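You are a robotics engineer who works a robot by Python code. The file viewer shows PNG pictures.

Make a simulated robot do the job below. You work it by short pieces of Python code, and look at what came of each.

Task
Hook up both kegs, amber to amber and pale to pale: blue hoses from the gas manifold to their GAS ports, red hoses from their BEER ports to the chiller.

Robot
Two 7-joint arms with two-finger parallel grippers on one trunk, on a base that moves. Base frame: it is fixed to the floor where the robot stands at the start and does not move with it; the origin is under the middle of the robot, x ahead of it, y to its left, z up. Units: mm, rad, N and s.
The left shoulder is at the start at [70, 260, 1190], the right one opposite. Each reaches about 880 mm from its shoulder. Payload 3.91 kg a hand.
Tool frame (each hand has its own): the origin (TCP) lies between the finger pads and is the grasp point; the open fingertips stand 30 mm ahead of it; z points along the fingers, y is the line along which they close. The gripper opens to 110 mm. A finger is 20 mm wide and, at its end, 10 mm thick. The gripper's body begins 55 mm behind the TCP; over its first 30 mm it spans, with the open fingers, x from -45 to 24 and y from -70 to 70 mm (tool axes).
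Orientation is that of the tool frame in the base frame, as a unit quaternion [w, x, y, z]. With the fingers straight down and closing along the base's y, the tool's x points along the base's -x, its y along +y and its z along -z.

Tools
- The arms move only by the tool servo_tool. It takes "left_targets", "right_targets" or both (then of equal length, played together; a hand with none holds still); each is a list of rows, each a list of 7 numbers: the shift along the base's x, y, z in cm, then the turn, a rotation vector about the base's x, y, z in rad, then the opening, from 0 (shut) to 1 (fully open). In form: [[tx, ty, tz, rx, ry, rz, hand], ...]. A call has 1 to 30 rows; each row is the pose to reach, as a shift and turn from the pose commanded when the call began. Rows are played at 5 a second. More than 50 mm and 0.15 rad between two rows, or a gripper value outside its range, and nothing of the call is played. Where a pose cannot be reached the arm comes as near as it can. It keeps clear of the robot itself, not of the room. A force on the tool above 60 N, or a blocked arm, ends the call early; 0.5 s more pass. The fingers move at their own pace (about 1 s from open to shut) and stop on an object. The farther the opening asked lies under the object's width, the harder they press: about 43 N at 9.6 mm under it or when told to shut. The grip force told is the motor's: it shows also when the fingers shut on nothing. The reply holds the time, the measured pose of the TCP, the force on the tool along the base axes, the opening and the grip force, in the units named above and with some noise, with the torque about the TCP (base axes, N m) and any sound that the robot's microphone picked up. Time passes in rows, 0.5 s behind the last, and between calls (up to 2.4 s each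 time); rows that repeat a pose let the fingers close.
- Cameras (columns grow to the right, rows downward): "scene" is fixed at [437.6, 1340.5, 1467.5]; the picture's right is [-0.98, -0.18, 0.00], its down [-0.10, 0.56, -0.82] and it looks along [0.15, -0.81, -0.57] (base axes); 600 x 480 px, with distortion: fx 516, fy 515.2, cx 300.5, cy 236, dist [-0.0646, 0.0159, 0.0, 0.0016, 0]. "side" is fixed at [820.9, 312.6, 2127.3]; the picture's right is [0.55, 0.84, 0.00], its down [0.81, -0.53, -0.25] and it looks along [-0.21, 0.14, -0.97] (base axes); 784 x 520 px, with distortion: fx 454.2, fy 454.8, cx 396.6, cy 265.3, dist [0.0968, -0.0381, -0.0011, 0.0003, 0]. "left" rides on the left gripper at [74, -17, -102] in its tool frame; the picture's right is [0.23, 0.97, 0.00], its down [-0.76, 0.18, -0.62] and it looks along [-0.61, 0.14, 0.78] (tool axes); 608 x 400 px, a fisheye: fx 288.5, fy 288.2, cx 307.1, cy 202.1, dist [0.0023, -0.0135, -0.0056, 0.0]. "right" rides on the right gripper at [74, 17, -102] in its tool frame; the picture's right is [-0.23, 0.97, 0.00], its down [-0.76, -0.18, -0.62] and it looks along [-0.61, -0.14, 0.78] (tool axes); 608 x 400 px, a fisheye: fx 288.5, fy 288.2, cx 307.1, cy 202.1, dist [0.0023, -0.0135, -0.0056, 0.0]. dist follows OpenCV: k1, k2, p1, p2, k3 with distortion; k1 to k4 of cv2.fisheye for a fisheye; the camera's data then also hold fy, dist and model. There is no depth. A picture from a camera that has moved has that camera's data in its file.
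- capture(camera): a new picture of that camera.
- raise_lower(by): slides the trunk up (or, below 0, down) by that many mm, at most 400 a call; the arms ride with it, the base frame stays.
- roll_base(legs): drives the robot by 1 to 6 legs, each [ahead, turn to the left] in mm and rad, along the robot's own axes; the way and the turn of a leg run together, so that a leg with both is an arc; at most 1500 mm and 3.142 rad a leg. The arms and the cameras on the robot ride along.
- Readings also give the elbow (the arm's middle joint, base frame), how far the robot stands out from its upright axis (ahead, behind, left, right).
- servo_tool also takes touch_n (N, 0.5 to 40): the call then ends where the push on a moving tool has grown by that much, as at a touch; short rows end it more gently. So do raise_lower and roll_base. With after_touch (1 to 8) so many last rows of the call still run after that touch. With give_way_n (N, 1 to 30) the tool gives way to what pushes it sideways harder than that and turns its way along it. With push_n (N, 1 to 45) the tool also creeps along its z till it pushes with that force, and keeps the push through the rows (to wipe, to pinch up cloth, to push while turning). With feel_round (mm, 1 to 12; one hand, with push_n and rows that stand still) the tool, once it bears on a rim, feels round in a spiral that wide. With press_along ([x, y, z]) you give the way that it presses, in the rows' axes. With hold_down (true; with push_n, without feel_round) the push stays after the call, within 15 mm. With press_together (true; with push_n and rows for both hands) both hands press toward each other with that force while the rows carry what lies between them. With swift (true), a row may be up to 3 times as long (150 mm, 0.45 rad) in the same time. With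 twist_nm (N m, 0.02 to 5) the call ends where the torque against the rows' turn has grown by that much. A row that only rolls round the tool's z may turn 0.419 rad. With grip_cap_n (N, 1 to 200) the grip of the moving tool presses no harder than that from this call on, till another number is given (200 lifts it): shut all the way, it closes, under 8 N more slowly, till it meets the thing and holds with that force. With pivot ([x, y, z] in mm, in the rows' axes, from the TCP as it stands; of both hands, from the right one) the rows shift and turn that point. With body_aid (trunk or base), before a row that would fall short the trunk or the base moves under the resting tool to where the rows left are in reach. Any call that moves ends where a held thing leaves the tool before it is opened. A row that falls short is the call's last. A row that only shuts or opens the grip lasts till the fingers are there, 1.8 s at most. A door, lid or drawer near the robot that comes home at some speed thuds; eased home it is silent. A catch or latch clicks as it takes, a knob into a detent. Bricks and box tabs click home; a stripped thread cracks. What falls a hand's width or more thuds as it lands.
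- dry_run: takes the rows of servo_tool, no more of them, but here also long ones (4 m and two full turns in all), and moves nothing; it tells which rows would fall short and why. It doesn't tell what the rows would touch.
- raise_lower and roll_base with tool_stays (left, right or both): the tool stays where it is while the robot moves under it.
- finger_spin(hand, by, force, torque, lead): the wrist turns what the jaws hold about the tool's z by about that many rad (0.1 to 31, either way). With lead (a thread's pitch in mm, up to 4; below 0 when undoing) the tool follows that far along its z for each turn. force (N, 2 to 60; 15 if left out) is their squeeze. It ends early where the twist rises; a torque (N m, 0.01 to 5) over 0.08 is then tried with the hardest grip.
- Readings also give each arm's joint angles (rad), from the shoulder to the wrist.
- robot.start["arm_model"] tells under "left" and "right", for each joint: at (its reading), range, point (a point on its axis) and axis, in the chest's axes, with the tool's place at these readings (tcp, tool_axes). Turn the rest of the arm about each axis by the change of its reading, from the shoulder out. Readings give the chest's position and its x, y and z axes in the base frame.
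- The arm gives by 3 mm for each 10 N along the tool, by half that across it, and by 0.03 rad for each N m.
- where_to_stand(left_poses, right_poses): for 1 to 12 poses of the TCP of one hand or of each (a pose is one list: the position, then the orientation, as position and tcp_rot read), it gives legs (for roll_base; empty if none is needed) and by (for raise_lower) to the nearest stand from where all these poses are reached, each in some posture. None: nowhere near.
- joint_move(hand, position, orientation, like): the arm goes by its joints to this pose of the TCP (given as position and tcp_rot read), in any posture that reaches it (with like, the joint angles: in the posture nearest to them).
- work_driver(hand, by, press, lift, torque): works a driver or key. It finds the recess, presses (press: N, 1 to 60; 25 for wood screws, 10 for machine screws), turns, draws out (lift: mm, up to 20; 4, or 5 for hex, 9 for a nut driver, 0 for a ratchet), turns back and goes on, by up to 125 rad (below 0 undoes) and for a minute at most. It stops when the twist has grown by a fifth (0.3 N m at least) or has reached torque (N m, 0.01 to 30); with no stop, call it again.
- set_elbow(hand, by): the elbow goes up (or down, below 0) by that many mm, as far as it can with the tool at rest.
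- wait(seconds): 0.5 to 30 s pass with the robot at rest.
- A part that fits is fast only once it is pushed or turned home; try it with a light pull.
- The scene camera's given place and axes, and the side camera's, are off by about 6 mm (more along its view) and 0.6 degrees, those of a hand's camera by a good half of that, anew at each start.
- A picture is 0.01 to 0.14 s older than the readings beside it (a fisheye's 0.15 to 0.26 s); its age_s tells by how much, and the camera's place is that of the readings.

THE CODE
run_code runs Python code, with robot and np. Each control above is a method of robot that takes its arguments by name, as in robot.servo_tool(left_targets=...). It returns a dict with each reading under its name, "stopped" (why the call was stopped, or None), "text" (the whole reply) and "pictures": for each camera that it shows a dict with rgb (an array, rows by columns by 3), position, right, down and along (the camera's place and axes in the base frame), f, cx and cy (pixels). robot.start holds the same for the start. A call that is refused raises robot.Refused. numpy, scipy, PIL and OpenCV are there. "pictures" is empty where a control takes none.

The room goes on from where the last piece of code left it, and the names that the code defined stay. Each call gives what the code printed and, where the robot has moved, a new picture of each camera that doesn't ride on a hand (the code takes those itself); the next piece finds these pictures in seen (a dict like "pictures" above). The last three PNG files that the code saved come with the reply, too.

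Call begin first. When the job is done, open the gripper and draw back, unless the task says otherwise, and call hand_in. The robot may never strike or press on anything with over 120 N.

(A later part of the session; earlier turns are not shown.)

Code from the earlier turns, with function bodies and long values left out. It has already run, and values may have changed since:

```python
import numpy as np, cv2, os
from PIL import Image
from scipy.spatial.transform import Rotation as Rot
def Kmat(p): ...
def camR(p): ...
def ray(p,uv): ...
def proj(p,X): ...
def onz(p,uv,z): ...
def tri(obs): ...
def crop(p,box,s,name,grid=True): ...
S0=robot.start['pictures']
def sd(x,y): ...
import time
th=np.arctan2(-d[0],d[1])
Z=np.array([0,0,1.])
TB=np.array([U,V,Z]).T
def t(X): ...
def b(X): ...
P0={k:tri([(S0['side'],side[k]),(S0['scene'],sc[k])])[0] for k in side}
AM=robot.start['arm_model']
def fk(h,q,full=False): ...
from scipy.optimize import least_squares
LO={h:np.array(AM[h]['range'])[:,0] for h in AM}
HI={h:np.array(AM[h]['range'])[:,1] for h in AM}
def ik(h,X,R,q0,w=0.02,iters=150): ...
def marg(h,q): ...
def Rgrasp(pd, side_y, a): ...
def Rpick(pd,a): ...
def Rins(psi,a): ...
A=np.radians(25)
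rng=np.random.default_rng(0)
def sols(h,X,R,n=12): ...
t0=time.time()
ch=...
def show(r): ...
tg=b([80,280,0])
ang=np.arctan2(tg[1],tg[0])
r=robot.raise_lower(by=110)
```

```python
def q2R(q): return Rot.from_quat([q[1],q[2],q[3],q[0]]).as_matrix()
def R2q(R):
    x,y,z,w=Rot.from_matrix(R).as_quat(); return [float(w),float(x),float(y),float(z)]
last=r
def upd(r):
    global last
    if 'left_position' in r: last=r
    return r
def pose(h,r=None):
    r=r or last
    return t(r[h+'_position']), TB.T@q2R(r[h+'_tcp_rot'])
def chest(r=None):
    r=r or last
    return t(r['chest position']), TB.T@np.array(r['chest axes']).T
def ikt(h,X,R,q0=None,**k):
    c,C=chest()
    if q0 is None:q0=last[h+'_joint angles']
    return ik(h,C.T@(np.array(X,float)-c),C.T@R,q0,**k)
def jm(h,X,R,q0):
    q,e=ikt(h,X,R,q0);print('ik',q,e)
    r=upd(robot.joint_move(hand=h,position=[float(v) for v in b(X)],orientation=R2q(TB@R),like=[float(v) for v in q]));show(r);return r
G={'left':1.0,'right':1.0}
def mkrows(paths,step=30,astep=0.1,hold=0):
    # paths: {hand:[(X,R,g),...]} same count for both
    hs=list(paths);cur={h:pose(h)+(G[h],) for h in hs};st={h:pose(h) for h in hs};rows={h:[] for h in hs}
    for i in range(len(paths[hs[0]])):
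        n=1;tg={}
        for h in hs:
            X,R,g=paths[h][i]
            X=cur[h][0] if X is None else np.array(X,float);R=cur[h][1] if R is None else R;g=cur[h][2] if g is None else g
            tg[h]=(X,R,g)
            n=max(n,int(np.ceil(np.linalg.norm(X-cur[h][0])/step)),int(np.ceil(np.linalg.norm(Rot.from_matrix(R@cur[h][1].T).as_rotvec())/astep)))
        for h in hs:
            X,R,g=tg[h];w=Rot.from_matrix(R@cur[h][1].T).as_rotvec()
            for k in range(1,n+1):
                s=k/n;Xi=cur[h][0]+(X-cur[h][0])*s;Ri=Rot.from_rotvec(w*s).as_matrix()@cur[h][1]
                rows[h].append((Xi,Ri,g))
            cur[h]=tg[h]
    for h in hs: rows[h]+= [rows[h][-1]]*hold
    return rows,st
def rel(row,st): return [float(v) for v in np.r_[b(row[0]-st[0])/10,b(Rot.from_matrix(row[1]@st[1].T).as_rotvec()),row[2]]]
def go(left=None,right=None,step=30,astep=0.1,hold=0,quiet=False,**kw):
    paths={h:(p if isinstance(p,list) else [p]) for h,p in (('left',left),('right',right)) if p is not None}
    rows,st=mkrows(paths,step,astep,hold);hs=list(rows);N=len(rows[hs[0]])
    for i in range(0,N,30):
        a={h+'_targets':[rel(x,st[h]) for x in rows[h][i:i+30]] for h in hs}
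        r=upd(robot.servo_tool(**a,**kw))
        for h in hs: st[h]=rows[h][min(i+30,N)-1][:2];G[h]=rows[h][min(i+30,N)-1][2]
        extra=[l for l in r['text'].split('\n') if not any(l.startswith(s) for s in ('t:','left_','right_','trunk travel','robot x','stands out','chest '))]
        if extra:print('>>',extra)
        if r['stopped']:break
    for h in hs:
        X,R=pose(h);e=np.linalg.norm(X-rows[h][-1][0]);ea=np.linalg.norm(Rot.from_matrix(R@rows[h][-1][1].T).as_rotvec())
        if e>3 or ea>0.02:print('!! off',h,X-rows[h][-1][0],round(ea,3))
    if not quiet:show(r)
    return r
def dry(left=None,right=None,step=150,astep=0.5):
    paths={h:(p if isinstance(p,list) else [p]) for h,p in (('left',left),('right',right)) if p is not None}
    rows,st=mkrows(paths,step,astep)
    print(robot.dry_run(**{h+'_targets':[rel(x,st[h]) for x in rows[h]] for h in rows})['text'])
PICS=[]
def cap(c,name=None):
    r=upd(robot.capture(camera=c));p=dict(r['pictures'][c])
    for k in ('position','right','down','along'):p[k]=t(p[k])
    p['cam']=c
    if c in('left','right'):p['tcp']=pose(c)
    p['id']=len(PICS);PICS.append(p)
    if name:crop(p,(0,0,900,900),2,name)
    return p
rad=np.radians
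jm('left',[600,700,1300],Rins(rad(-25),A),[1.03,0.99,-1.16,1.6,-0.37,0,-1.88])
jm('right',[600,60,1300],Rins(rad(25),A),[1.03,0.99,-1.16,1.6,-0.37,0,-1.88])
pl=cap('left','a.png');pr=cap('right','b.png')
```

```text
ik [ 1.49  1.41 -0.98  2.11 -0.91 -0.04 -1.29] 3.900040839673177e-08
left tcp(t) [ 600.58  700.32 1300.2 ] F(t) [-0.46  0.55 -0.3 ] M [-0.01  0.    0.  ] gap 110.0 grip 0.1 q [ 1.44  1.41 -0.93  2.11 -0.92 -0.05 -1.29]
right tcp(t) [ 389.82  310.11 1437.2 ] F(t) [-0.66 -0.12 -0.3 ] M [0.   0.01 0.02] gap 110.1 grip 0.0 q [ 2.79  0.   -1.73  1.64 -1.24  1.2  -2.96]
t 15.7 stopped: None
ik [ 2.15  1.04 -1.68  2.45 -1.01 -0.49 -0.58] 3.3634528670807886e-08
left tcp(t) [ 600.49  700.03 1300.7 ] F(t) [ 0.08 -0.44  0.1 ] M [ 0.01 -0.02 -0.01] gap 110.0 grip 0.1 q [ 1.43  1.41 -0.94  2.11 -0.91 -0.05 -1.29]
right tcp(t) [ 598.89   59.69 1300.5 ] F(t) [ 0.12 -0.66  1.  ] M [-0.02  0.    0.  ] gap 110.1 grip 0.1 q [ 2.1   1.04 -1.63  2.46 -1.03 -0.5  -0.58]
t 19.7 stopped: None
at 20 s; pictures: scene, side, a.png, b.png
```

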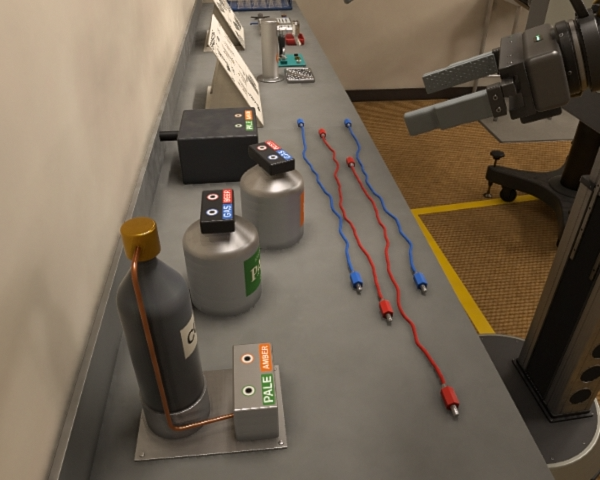

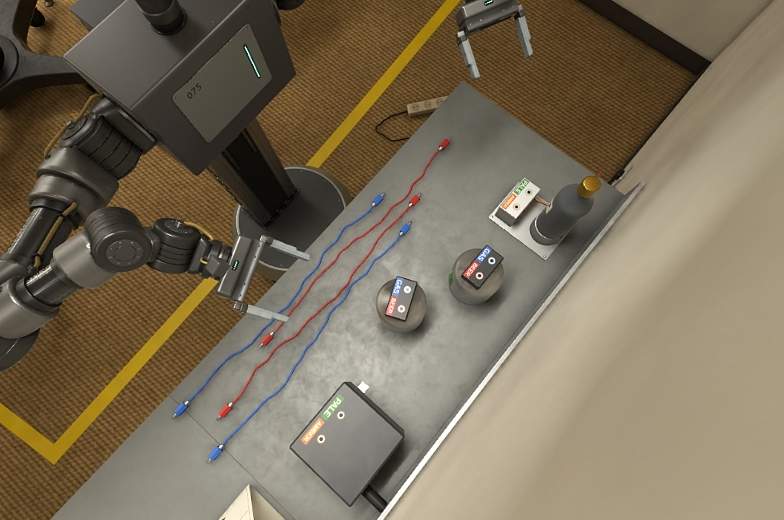

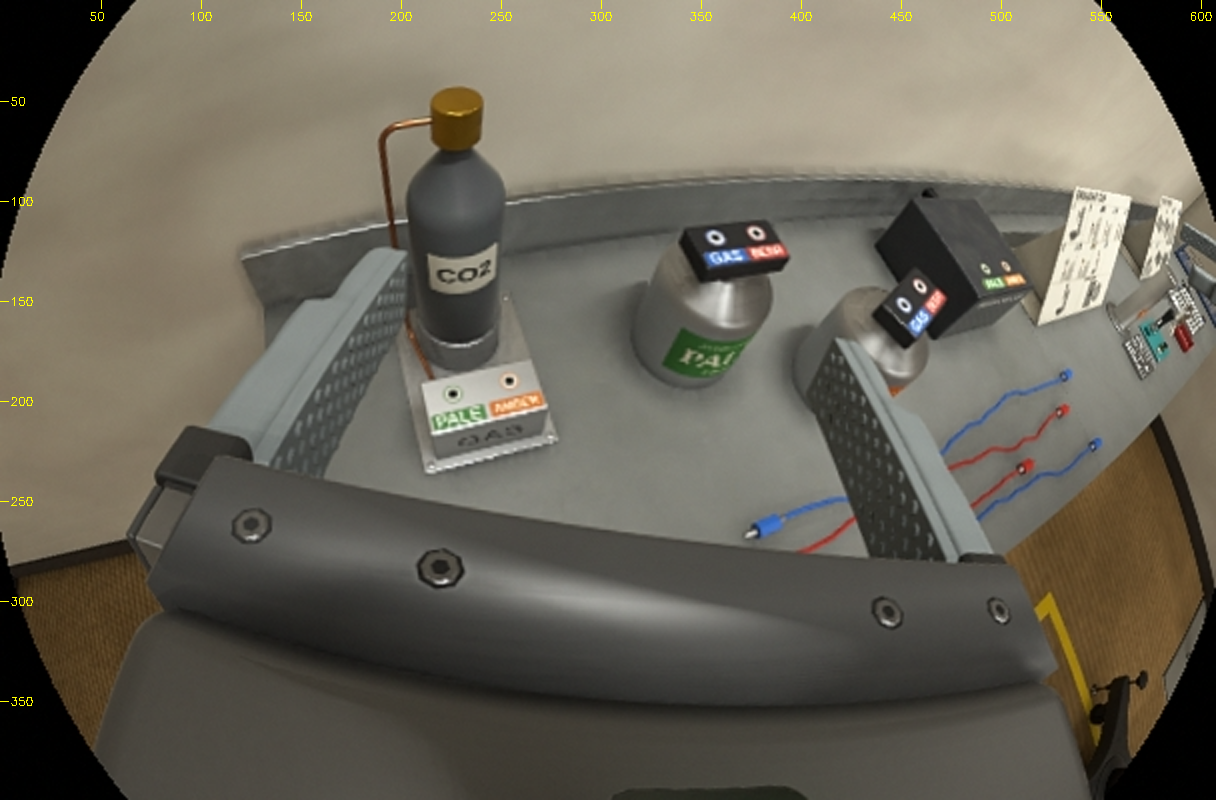

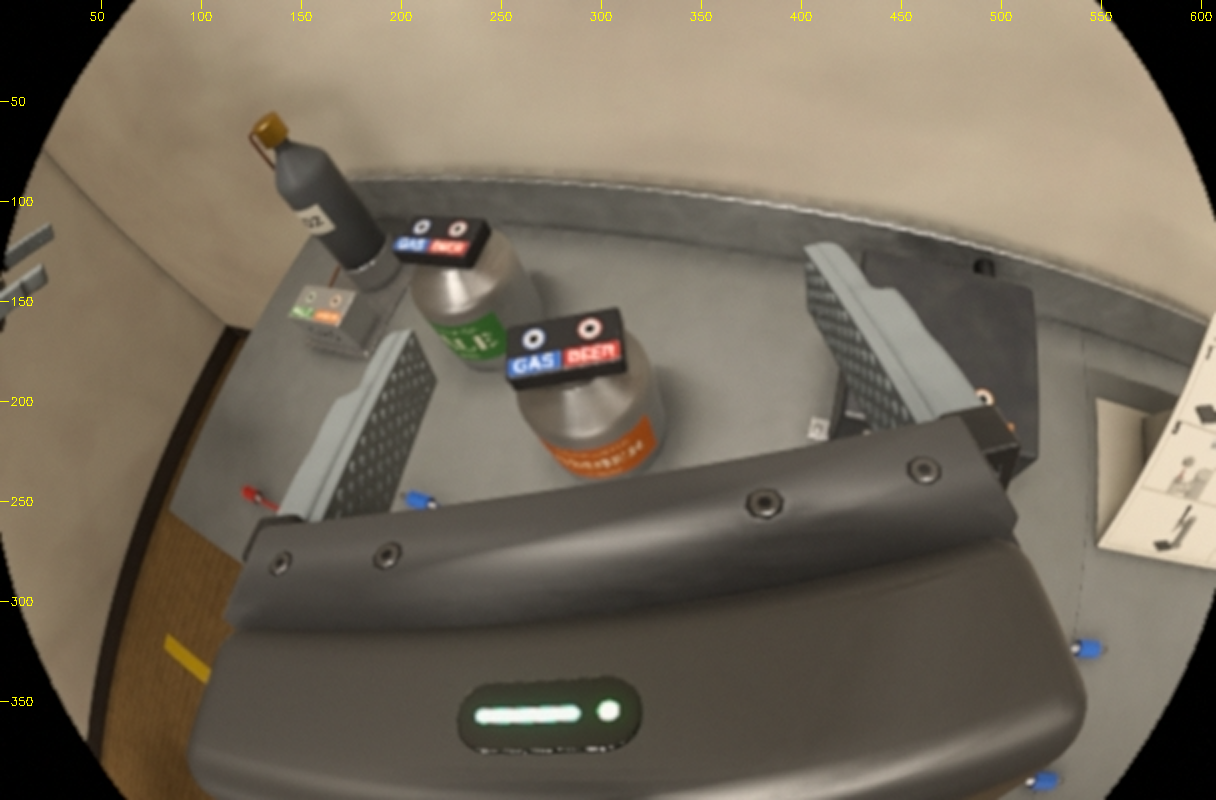

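```python
def Rv(psi,a): return Rins(rad(psi),rad(a))
LV=[([740,690,1080],Rv(-10,25)),([765,690,1000],Rv(-10,25)),([750,730,990],Rv(-45,35)),([760,650,1020],Rv(15,45)),([720,600,1150],Rv(-20,35)),([800,460,1110],Rv(-20,25)),([810,470,1100],Rv(-55,40)),([715,280,1110],Rv(-35,30)),([760,330,1170],Rv(-20,55))]
dry(left=[(x,R,1) for x,R in LV])
RV=[([700,220,1110],Rv(25,25)),([710,200,1100],Rv(60,40)),([810,380,1110],Rv(40,30)),([780,330,1170],Rv(20,55)),([740,-50,1130],Rv(10,30)),([770,-110,1040],Rv(0,25)),([780,-140,1030],Rv(45,40)),([770,-80,1060],Rv(-10,55))]
dry(right=[(x,R,1) for x,R in RV])
```

```text
every row is in reach
every row is in reach
at 20 s; pictures: scene, side
```

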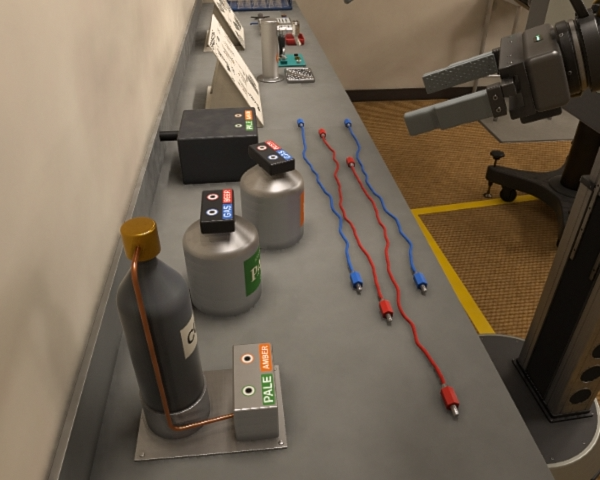

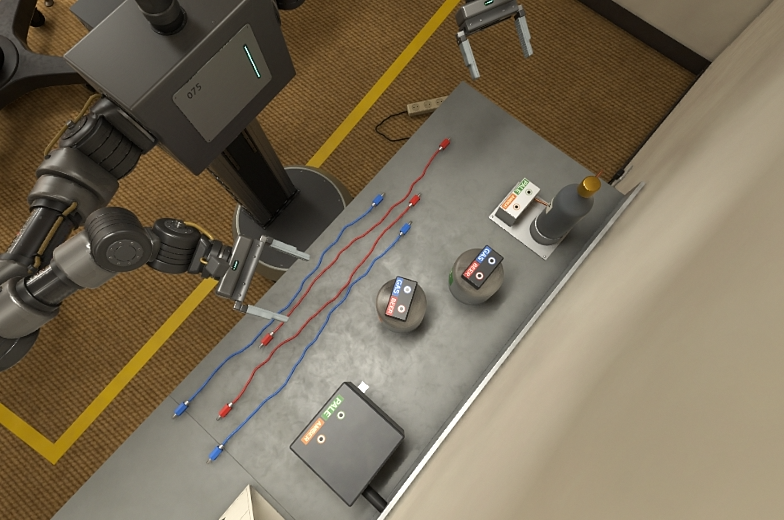

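```python
def sheet(ps,name,cols=3,s=1.0):
    ims=[p['rgb'] if isinstance(p,dict) else p for p in ps]
    H=max(i.shape[0] for i in ims);W=max(i.shape[1] for i in ims);rows=(len(ims)+cols-1)//cols
    o=np.zeros((rows*H,cols*W,3),np.uint8)
    for k,i in enumerate(ims):o[k//cols*H:k//cols*H+i.shape[0],k%cols*W:k%cols*W+i.shape[1]]=i
    if s!=1:o=cv2.resize(o,None,fx=s,fy=s,interpolation=cv2.INTER_CUBIC)
    Image.fromarray(o).save(name)
LP=[pl]
for x,R in LV:
    r=go(left=(x,R,1),hold=2,quiet=True)
    if r['stopped']:break
    LP.append(cap('left'))
show(r)
sheet(LP[1:],'a.png')
r=go(left=([620,680,1200],Rv(-25,25),1))
```

```text
>> ["left joints allow a turn about the tool's z of: [1.396, -6.283]"]
!! off left [ 0.82  3.45 -2.4 ] 0.007
>> ["left joints allow a turn about the tool's z of: [1.396, -6.283]"]
>> ["left joints allow a turn about the tool's z of: [1.571, -6.109]"]
!! off left [-0.12 -2.84 -1.  ] 0.008
>> ["left joints allow a turn about the tool's z of: [2.618, -6.283]"]
>> ["left joints allow a turn about the tool's z of: [1.745, -4.538]"]
!! off left [1.05 2.76 1.2 ] 0.008
>> ["left joints allow a turn about the tool's z of: [2.094, -4.712]"]
!! off left [ 0.77 -1.59 -2.5 ] 0.005
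>> ["left joints allow a turn about the tool's z of: [1.745, -5.411]"]
!! off left [-4.44  0.97  2.2 ] 0.006
>> ["left joints allow a turn about the tool's z of: [2.269, -4.014]"]
!! off left [-0.34  2.34  2.  ] 0.009
>> ["left joints allow a turn about the tool's z of: [2.618, -4.014]"]
!! off left [ 3.44 -2.68 -1.6 ] 0.005
left tcp(t) [ 763.44  327.32 1168.4 ] F(t) [-0.07  0.12  0.8 ] M [0.   0.04 0.03] gap 110.0 grip 0.1 q [ 1.66  0.13 -1.36  1.24 -1.33 -0.38 -0.94]
right tcp(t) [ 600.27   60.12 1299.6 ] F(t) [-0.38  0.11 -0.1 ] M [ 0.01 -0.01 -0.03] gap 110.1 grip 0.1 q [ 2.12  1.04 -1.62  2.45 -1.05 -0.48 -0.57]
t 38.8 stopped: None
>> ["left joints allow a turn about the tool's z of: [1.571, -4.363]"]
left tcp(t) [ 617.47  679.59 1199.6 ] F(t) [ 0.15  0.89 -0.8 ] M [-0.01 -0.02 -0.03] gap 110.0 grip 0.1 q [ 1.38  1.41 -1.25  2.14 -0.58 -0.21 -1.43]
right tcp(t) [ 599.57   58.45 1298.9 ] F(t) [-1.09 -0.52  0.1 ] M [-0.01  0.   -0.01] gap 110.1 grip 0.0 q [ 2.13  1.04 -1.61  2.45 -1.06 -0.47 -0.56]
t 42.6 stopped: None
at 43 s; pictures: scene, side, a.png
```

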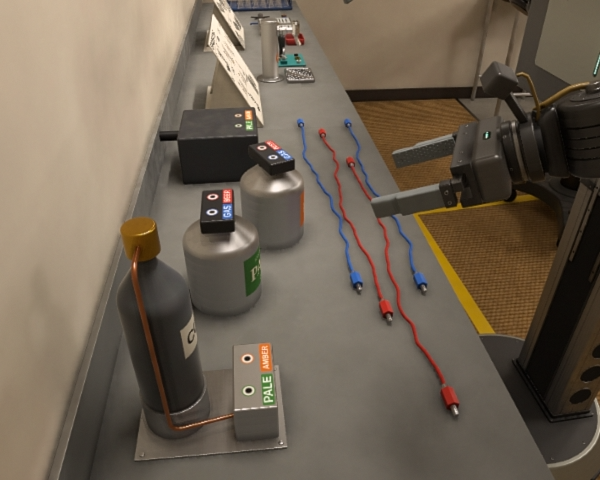

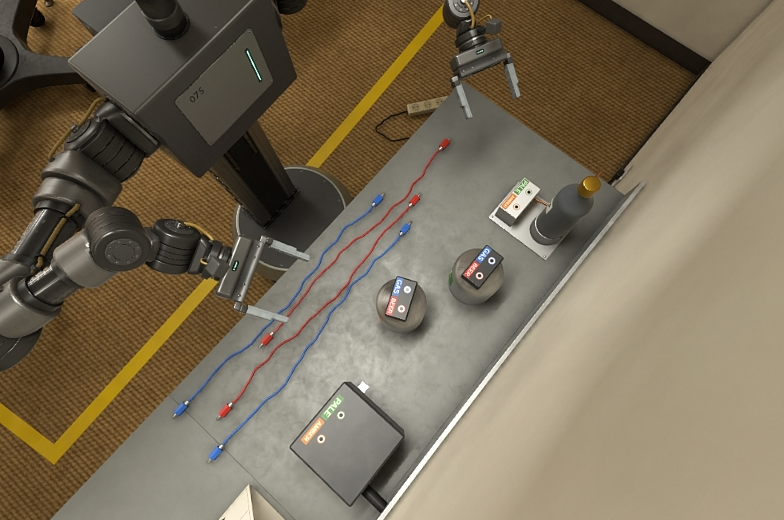

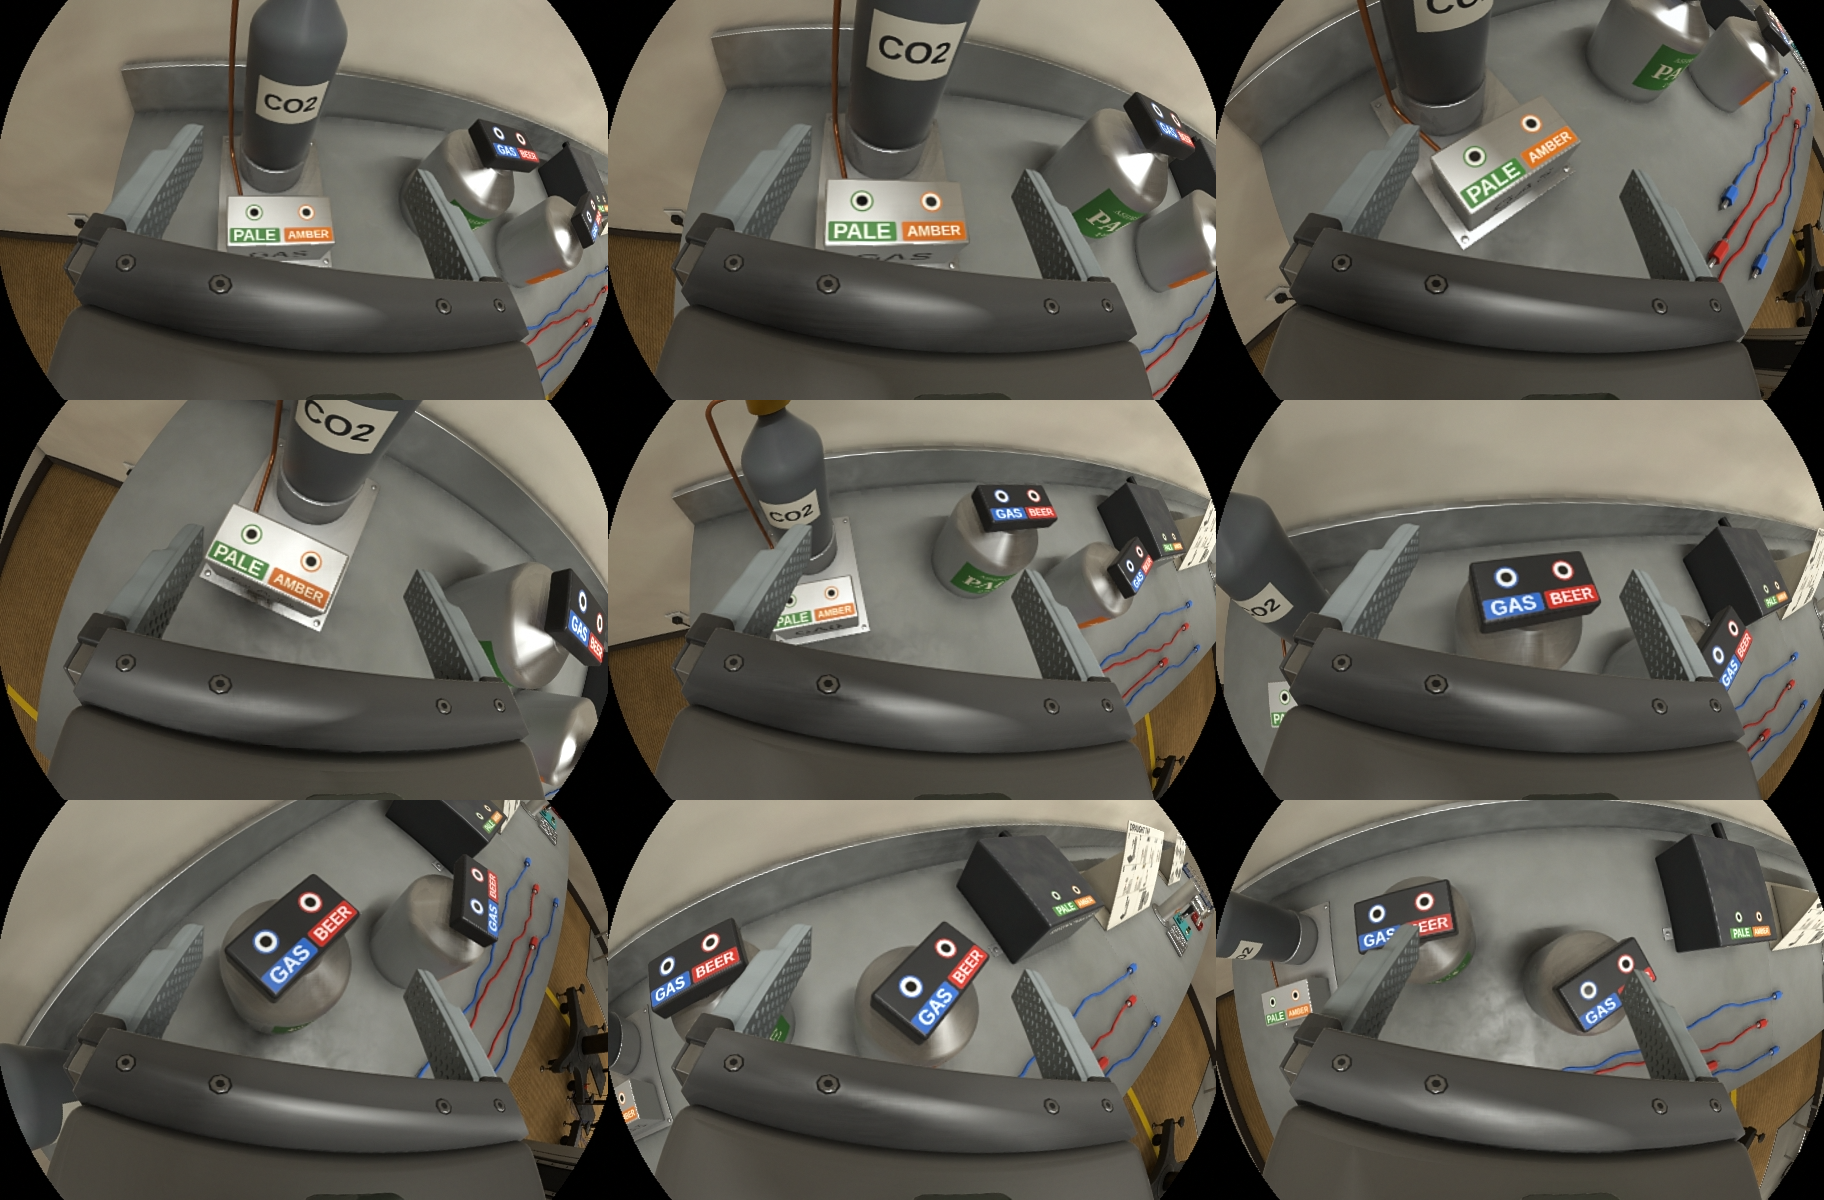

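```python
RP=[pr]
if np.linalg.norm(pose('left')[0]-[620,680,1200])<10:
  for x,R in RV:
    r=go(right=(x,R,1),hold=2,quiet=True)
    if r['stopped']:break
    RP.append(cap('right'))
  show(r)
  sheet(RP[1:],'b.png')
  r=go(right=([640,-60,1150],Rv(25,35),1))
```

```text
>> ["right joints allow a turn about the tool's z of: [5.411, -2.269]"]
!! off right [ 0.88 -0.2   3.  ] 0.006
>> ["right joints allow a turn about the tool's z of: [4.712, -1.571]"]
>> ["right joints allow a turn about the tool's z of: [4.189, -2.269]"]
!! off right [-2.86  1.38 -0.9 ] 0.007
>> ["right joints allow a turn about the tool's z of: [4.014, -2.793]"]
!! off right [ 3.44 -1.2  -1.  ] 0.006
>> ["right joints allow a turn about the tool's z of: [4.363, -1.745]"]
!! off right [-1.34  1.11  4.4 ] 0.005
>> ["right joints allow a turn about the tool's z of: [6.283, -1.92]"]
!! off right [ 1.52  1.07 -2.5 ] 0.006
>> ["right joints allow a turn about the tool's z of: [5.76, -1.396]"]
>> ["right joints allow a turn about the tool's z of: [3.84, -2.618]"]
left tcp(t) [ 618.24  680.09 1199.1 ] F(t) [ 0.34  0.11 -0.2 ] M [ 0.01 -0.01  0.01] gap 110.0 grip 0.0 q [ 1.31  1.41 -1.22  2.14 -0.56 -0.22 -1.45]
right tcp(t) [ 770.14  -80.   1059.  ] F(t) [ 0.36 -0.21 -0.1 ] M [ 0.    0.01 -0.03] gap 110.1 grip 0.1 q [ 1.58  0.81 -1.65  1.52 -1.1  -0.46 -0.74]
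t 61.1 stopped: None
>> ["right joints allow a turn about the tool's z of: [4.189, -1.571]"]
left tcp(t) [ 618.05  680.15 1199.2 ] F(t) [0.21 0.36 0.7 ] M [ 0.01 -0.02  0.03] gap 110.0 grip 0.1 q [ 1.31  1.41 -1.22  2.14 -0.56 -0.22 -1.45]
right tcp(t) [ 639.48  -60.18 1152.2 ] F(t) [-0.23  0.28  0.7 ] M [-0.01 -0.02  0.03] gap 110.1 grip 0.1 q [ 1.55  1.34 -1.52  2.18 -0.7  -0.35 -1.29]
t 63.2 stopped: None
at 63 s; pictures: scene, side, b.png
```

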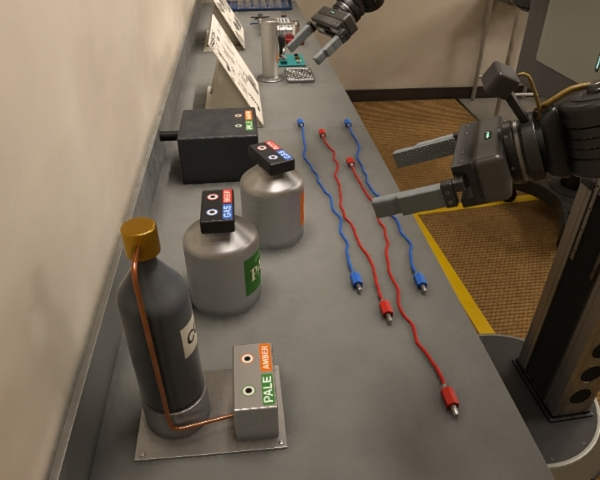

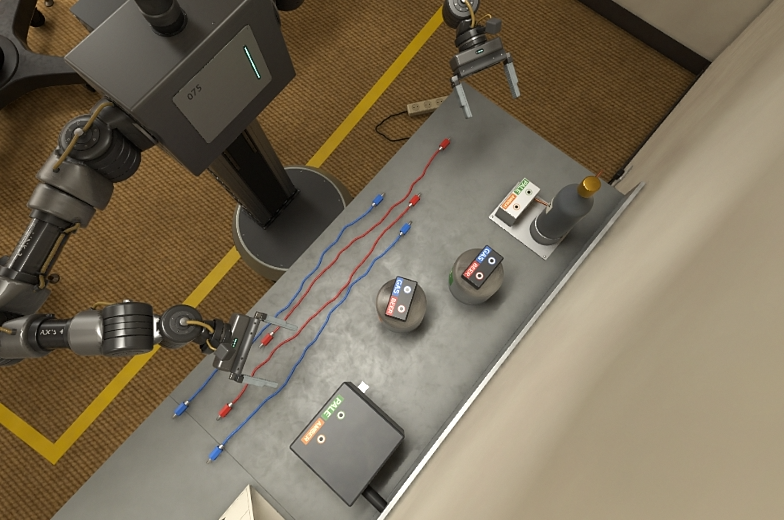

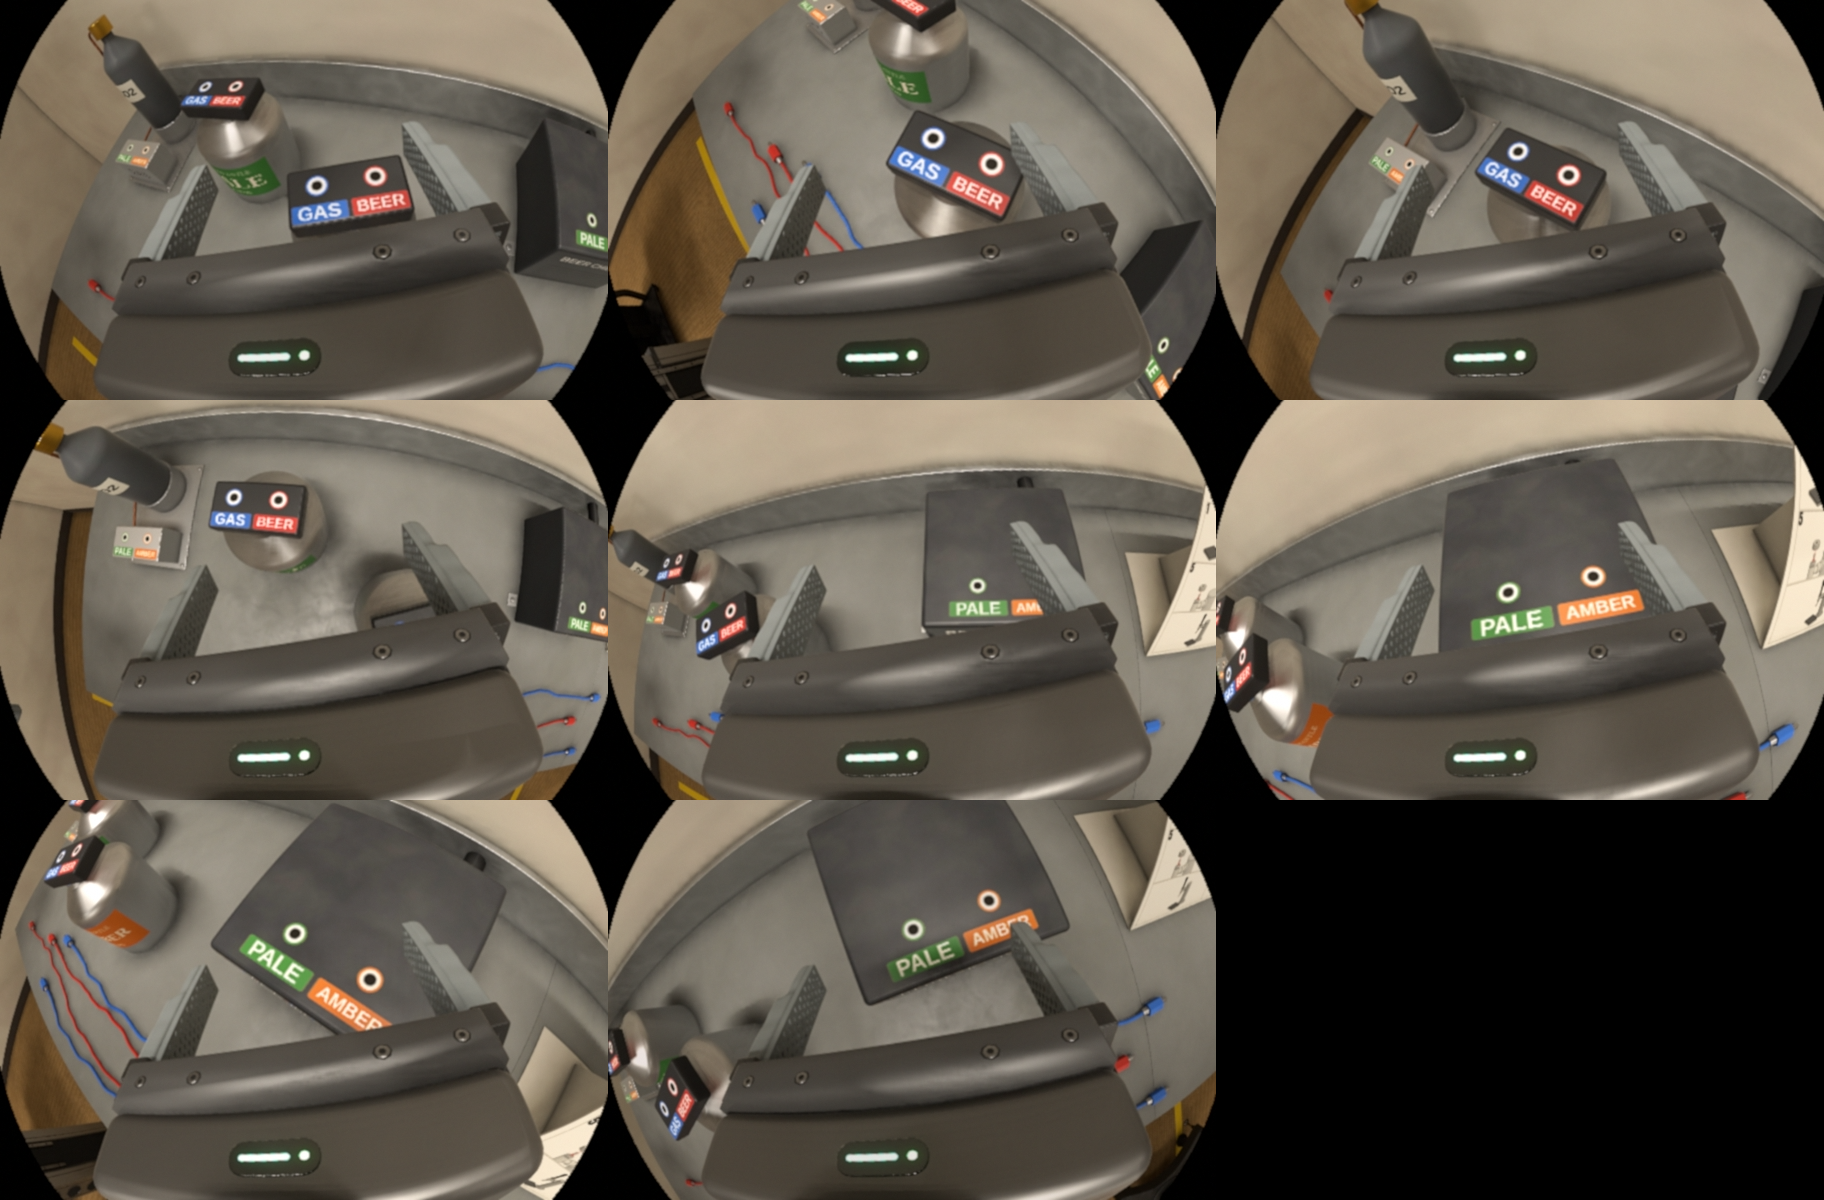

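```python
PT={k:t(v) for k,v in P0.items()}
def rect(p,X,half=25,res=0.25,ex=(0,-1,0),ey=(-1,0,0)):
    g=np.arange(-half,half+1e-6,res);a,c=np.meshgrid(g,g)
    W=np.array(X)+a[...,None]*np.array(ex,float)+c[...,None]*np.array(ey,float)
    uv=proj(p,W.reshape(-1,3)).reshape(len(g),len(g),2).astype(np.float32)
    return cv2.remap(p['rgb'],uv[...,0],uv[...,1],cv2.INTER_CUBIC),W
g_=np.arange(-9,9.01,0.25);rr=np.hypot(*np.meshgrid(g_,g_))
TPL=cv2.GaussianBlur(np.where(rr<4.6,0,np.where(rr<8.3,1,0.45)).astype(np.float32),(0,0),3)
def findport(p,X,half=25):
    c=(X-p['position'])@camR(p)
    if c[2]<50:return None
    uv=proj(p,X)[0]
    if not(10<uv[0]<p['rgb'].shape[1]-10 and 10<uv[1]<p['rgb'].shape[0]-10):return None
    im,W=rect(p,X,half);gr=im.min(2).astype(np.float32)
    m=cv2.matchTemplate(gr,TPL,cv2.TM_CCOEFF_NORMED);j,i=np.unravel_index(m.argmax(),m.shape)
    o=len(g_)//2;Xw=W[j+o,i+o]
    return proj(p,Xw)[0],m.max(),Xw,im[j:j+len(g_),i:i+len(g_)]
OBS=[];tiles=[]
for p in LP+RP:
    for k in PT:
        f=findport(p,PT[k])
        d=np.linalg.norm(PT[k]-p['position'])
        if f and f[1]>0.7 and d<430:
            OBS.append((p,k,f[0]));tiles.append(f[3]);print(p['cam'],p['id'],k,f[0],round(f[1],2),f[2]-PT[k],int(d))
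sheet(tiles,'a.png',cols=14,s=1.3)
```

```text
left 2 mP [253.95 211.8 ] 0.76 [-15.    -7.75   0.  ] 308
left 2 mA [305.91 211.9 ] 0.9 [-14.75  -5.25   0.  ] 314
left 2 pG [498.47 132.77] 0.84 [-11.75   0.75   0.  ] 363
left 2 pB [520.54 138.54] 0.85 [-8.5 -3.5  0. ] 403
left 3 mP [253.78 200.05] 0.73 [-15.    -6.75   0.  ] 230
left 3 mA [322.63 201.16] 0.86 [-14.75  -3.75   0.  ] 238
left 3 pG [549.11 109.94] 0.76 [-12.75   4.5    0.  ] 323
left 3 pB [567.42 119.76] 0.75 [-7.25 -4.25  0.  ] 366
left 4 mP [258.37 155.84] 0.78 [-13.    -3.25   0.  ] 222
left 4 mA [314.74 123.08] 0.86 [-13.5    0.25   0.  ] 242
left 5 mP [251.17 133.5 ] 0.7 [-10.75 -11.     0.  ] 255
left 5 pG [582.43 201.05] 0.92 [-5.75 -8.25  0.  ] 275
left 5 pB [599.37 222.68] 0.88 [ -2.   -15.25   0.  ] 316
left 6 mA [222.96 192.51] 0.75 [-13.75  -7.25   0.  ] 383
left 6 pG [393.44  95.65] 0.91 [-9.75 -3.75  0.  ] 351
left 6 pB [425.41  95.33] 0.9 [-7.25 -6.    0.  ] 381
left 7 mP [ 68.1  296.79] 0.88 [-14. -13.   0.] 385
left 7 pG [289.87 176.89] 0.9 [-10.75  -5.25   0.  ] 227
left 7 pB [346.44 169.59] 0.9 [-8.5 -6.   0. ] 245
left 7 aG [501.98 254.58] 0.86 [-8.5  -5.75  0.  ] 308
left 7 aB [517.08 227.91] 0.94 [ -5.75 -11.     0.  ] 347
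left 8 pG [265.36 141.1 ] 0.91 [-8. -5.  0.] 213
left 8 pB [309.77 101.65] 0.91 [-6.5 -6.   0. ] 233
left 8 aG [476.61 106.1 ] 0.9 [-6.75 -6.    0.  ] 321
left 8 aB [477.11  74.39] 0.87 [ -4.75 -10.5    0.  ] 358
left 9 pG [ 58.78 165.44] 0.91 [-12.75 -10.     0.  ] 296
left 9 pB [101.92 141.91] 0.91 [-10.   -8.5   0. ] 282
left 9 aG [302.54 186.07] 0.94 [-10.  -8.   0.] 225
left 9 aB [337.61 147.66] 0.94 [ -6.25 -10.     0.  ] 252
left 10 pG [160.55 113.34] 0.94 [-9. -9.  0.] 302
left 10 pB [207.93 101.1 ] 0.94 [-7.5 -8.5  0. ] 291
left 10 aG [372.17 189.79] 0.87 [-8.75 -9.    0.  ] 282
left 10 aB [409.52 163.34] 0.95 [ -6.25 -10.75   0.  ] 303
right 11 pB [235.06  85.88] 0.76 [-12. -13.   0.] 364
right 11 aG [316.37 185.18] 0.86 [-8.   -6.75  0.  ] 235
right 11 aB [374.99 175.74] 0.87 [-4.75 -3.75  0.  ] 236
right 11 cP [591.61 219.7 ] 0.78 [-7.25 10.75  0.  ] 403
right 12 aG [324.84 137.82] 0.85 [-9.   -8.75  0.  ] 219
right 12 aB [383.06 163.78] 0.87 [-7.   -5.25  0.  ] 213
right 12 cP [555.09 344.96] 0.81 [-9.25  9.25  0.  ] 374
right 13 pG [301.86 150.96] 0.84 [-5.25 -8.25  0.  ] 241
right 13 pB [352.2  174.76] 0.83 [-4.   -4.75  0.  ] 225
right 14 pG [233.42  96.82] 0.86 [-7.5 -9.5  0. ] 307
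right 14 pB [278.1   99.59] 0.84 [-6.5  -6.75  0.  ] 292
right 15 aB [121.99 210.25] 0.82 [ -0.75 -13.25   0.  ] 372
right 15 cP [369.06 185.25] 0.88 [-3.25 -4.25  0.  ] 318
right 16 cP [291.73 191.9 ] 0.84 [-5.5  -8.25  0.  ] 225
right 16 cA [376.65 175.91] 0.85 [-4.75 -4.25  0.  ] 221
right 17 cP [294.4  133.09] 0.81 [ -7.25 -10.25   0.  ] 223
right 17 cA [369.72 179.34] 0.82 [-6.75 -6.    0.  ] 202
right 18 cP [304.7  129.21] 0.87 [-2.75 -8.    0.  ] 233
right 18 cA [380.68 100.22] 0.85 [-2.25 -3.75  0.  ] 236
at 63 s; pictures: a.png
```

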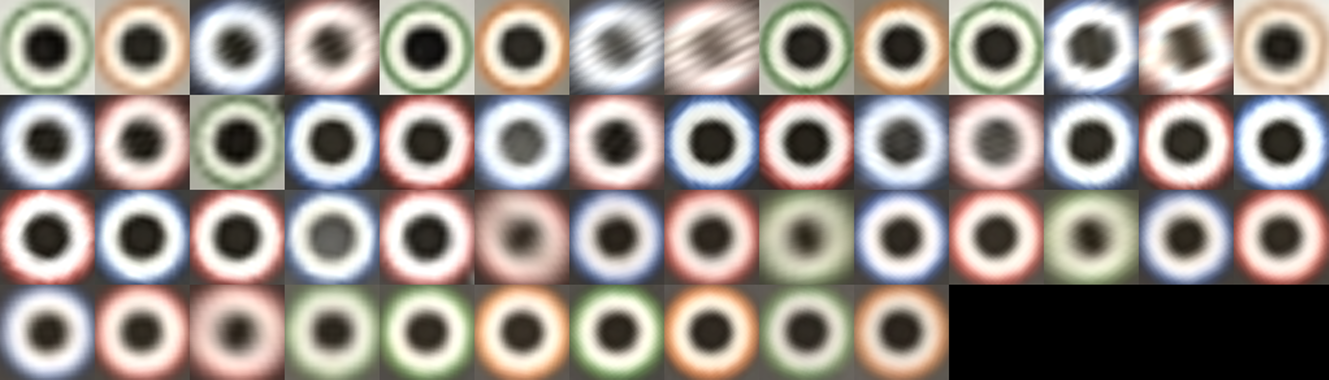

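```python
def corr(p,c):
    q=dict(p);R=camR(p);R2=R@Rot.from_rotvec(c[3:]).as_matrix()
    q['position']=p['position']+R@c[:3];q['right'],q['down'],q['along']=R2.T
    return q
keys=list(PT)
def fit(OBS,verbose=True):
    ids=sorted({p['id'] for p,_,_ in OBS});ix={i:n for n,i in enumerate(ids)}
    def res(x):
        C={'left':x[:6]*[1,1,1,.001,.001,.001],'right':x[6:12]*[1,1,1,.001,.001,.001]};P=x[12:36].reshape(8,3);D=x[36:].reshape(-1,6)
        o=[(proj(corr(p,C[p['cam']]+D[ix[p['id']]]*[1,1,1,.001,.001,.001]),P[keys.index(k)])[0]-uv)/0.3 for p,k,uv in OBS]
        return np.r_[np.ravel(o),x[:12]/np.tile([3,3,3,6,6,6],2),(D/[.4,.4,.4,1.5,1.5,1.5]).ravel(),(P[0,2]-P[1,2])/.1,(P[2,2]-P[3,2])/.1,(P[4,2]-P[5,2])/.1,(P[6,2]-P[7,2])/.1]
    x0=np.r_[np.zeros(12),np.ravel([PT[k] for k in keys]),np.zeros(6*len(ids))]
    s=least_squares(res,x0,loss='soft_l1',f_scale=2)
    sdv=np.sqrt(np.diag(np.linalg.inv(s.jac.T@s.jac)))
    print('rms',np.sqrt((s.fun[:2*len(OBS)]**2).mean())*.3,'D',s.x[36:].reshape(-1,6).std(0));print(s.x[:12].reshape(2,6),sdv[:12])
    for i,k in enumerate(keys):print(k,s.x[12+3*i:15+3*i],sdv[12+3*i:15+3*i])
    return {'left':s.x[:6]*[1,1,1,.001,.001,.001],'right':s.x[6:12]*[1,1,1,.001,.001,.001]},{k:s.x[12+3*i:15+3*i] for i,k in enumerate(keys)}
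CC,PORT=fit(OBS)
for a_,b_ in zip(keys[::2],keys[1::2]):print(np.linalg.norm(PORT[a_]-PORT[b_]))
# camera-in-tool consistency
for p in LP[:4]+RP[:3]:
    X,R=p['tcp'];print(R.T@(p['position']-X),(R.T@camR(p)).ravel().round(4).tolist())
```

```text
rms 0.12248710335044706 D [0.27 0.31 0.32 1.09 1.18 0.5 ]
[[-0.89 -1.75  3.56  4.05 -2.26  6.8 ]
 [ 2.76  2.65 -8.82  0.8   2.32  2.6 ]] [0.6  0.77 0.95 2.56 1.48 1.2  0.83 1.   0.92 3.13 2.76 1.56]
mP [812.65 708.47 898.62] [0.69 0.59 1.36]
mA [812.68 650.93 898.61] [0.7  0.63 1.37]
pG [ 860.27  439.34 1020.63] [0.51 0.53 0.96]
pB [ 861.05  389.39 1020.63] [0.51 0.53 0.96]
aG [ 748.37  245.68 1020.19] [0.52 0.53 0.97]
aB [ 768.19  199.77 1020.19] [0.53 0.54 0.98]
cP [819.12 -85.01 951.48] [0.65 0.6  1.39]
cA [ 819.47 -155.39  951.47] [0.67 0.64 1.39]
57.54360259909199
49.95348223398009
50.00676213128156
70.38793967580172
[  72.86  -16.72 -101.61] [0.2279, -0.7621, -0.6059, 0.9737, 0.1772, 0.1434, -0.002, -0.6226, 0.7826]
[  74.7   -15.45 -101.27] [0.2266, -0.7597, -0.6095, 0.974, 0.1784, 0.1398, 0.0025, -0.6252, 0.7803]
[  74.2   -17.45 -101.45] [0.2274, -0.7603, -0.6084, 0.9738, 0.1779, 0.1416, 0.0005, -0.6246, 0.7809]
[  74.56  -17.24 -101.67] [0.2275, -0.7605, -0.6082, 0.9738, 0.177, 0.1429, -0.001, -0.6247, 0.7808]
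[  74.4    15.86 -101.69] [-0.2277, -0.7615, -0.6068, 0.9737, -0.1784, -0.1414, -0.0006, -0.6231, 0.7822]
[  73.8    16.43 -102.51] [-0.2264, -0.7601, -0.609, 0.974, -0.177, -0.1412, -0.0005, -0.6252, 0.7805]
[  74.14   16.19 -100.66] [-0.227, -0.7618, -0.6068, 0.9739, -0.178, -0.1407, -0.0008, -0.6228, 0.7822]
at 63 s; pictures: none, as the robot has not moved
```

```python
_go=go
import io,contextlib
def go(*a,**k):
    f=io.StringIO()
    with contextlib.redirect_stdout(f): r=_go(*a,**k)
    s=f.getvalue()
    import re
    s=re.sub(r'"(left|right) joints allow[^"]*",? ?','',s).replace('>> []\n','')
    print(s,end='');return r
_cap=cap
def cap(c,name=None):
    p=_cap(c,name)
    if c in CC:
        raw=p;p=corr(p,CC[c]);p['raw']=raw
    return p
A=rad(15)
wl=[([520,520,1100],Rpick([0,1,0],A),0.5),([566,495,950],Rpick([0,1,0],A),0.5)]
wr=[([570,-250,1100],Rpick([0,-1,0],A),0.5),([570,-283,950],Rpick([0,-1,0],A),0.5)]
dry(left=wl,right=wr)
dry(left=wl+[([566,495,850],None,None)],right=wr+[([570,-283,850],None,None)])
```

```text
every row is in reach
every row is in reach
at 63 s; pictures: scene, side
```

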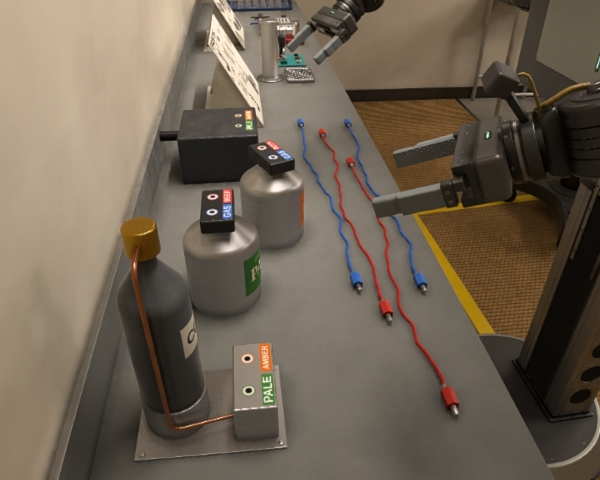

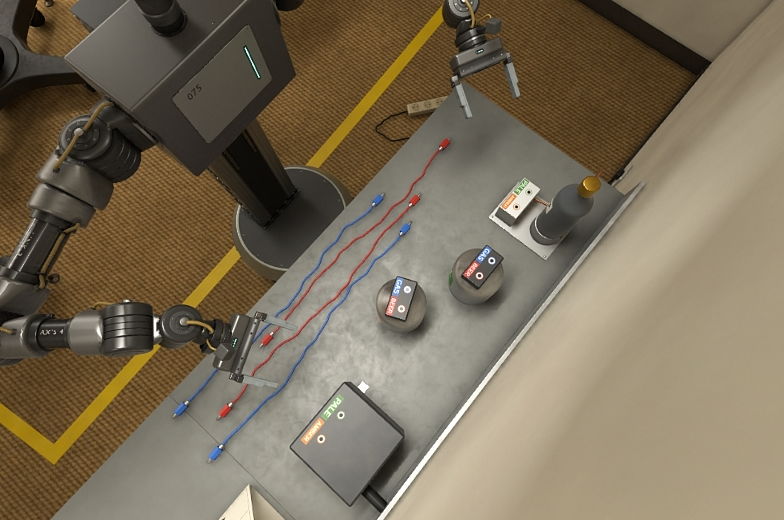

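```python
r=go(left=wl,right=wr,hold=2)
l1=cap('left');r1=cap('right')
r=go(left=([566,505,895],None,None),right=([570,-293,895],None,None),hold=2,step=15)
l2=cap('left');r2=cap('right')
sheet([l1,r1,l2,r2],'a.png',cols=2,s=1.4)
```

```text
left tcp(t) [567.94 493.21 950.8 ] F(t) [ 0.56 -0.58  0.6 ] M [-0.04 -0.01 -0.04] gap 54.9 grip 0.1 q [ 1.75  0.18 -2.24  1.74 -1.18  0.05 -1.68]
right tcp(t) [ 572.21 -282.55  950.  ] F(t) [-0.16  0.15 -0.3 ] M [-0.02 -0.01  0.  ] gap 55.1 grip 0.1 q [ 1.75  1.05 -2.25  1.52 -1.18 -0.11 -2.63]
t 68.9 stopped: None
left tcp(t) [565.61 504.92 894.2 ] F(t) [0.24 0.45 0.1 ] M [ 0.01 -0.01 -0.02] gap 54.9 grip 0.0 q [ 1.63  0.2  -2.24  1.66 -1.16 -0.04 -1.74]
right tcp(t) [ 568.34 -292.67  893.5 ] F(t) [ 0.14 -0.25  1.1 ] M [ 0.   -0.01 -0.01] gap 55.1 grip 0.1 q [ 1.62  1.03 -2.25  1.44 -1.06 -0.13 -2.67]
t 70.6 stopped: None
at 71 s; pictures: scene, side, a.png
```

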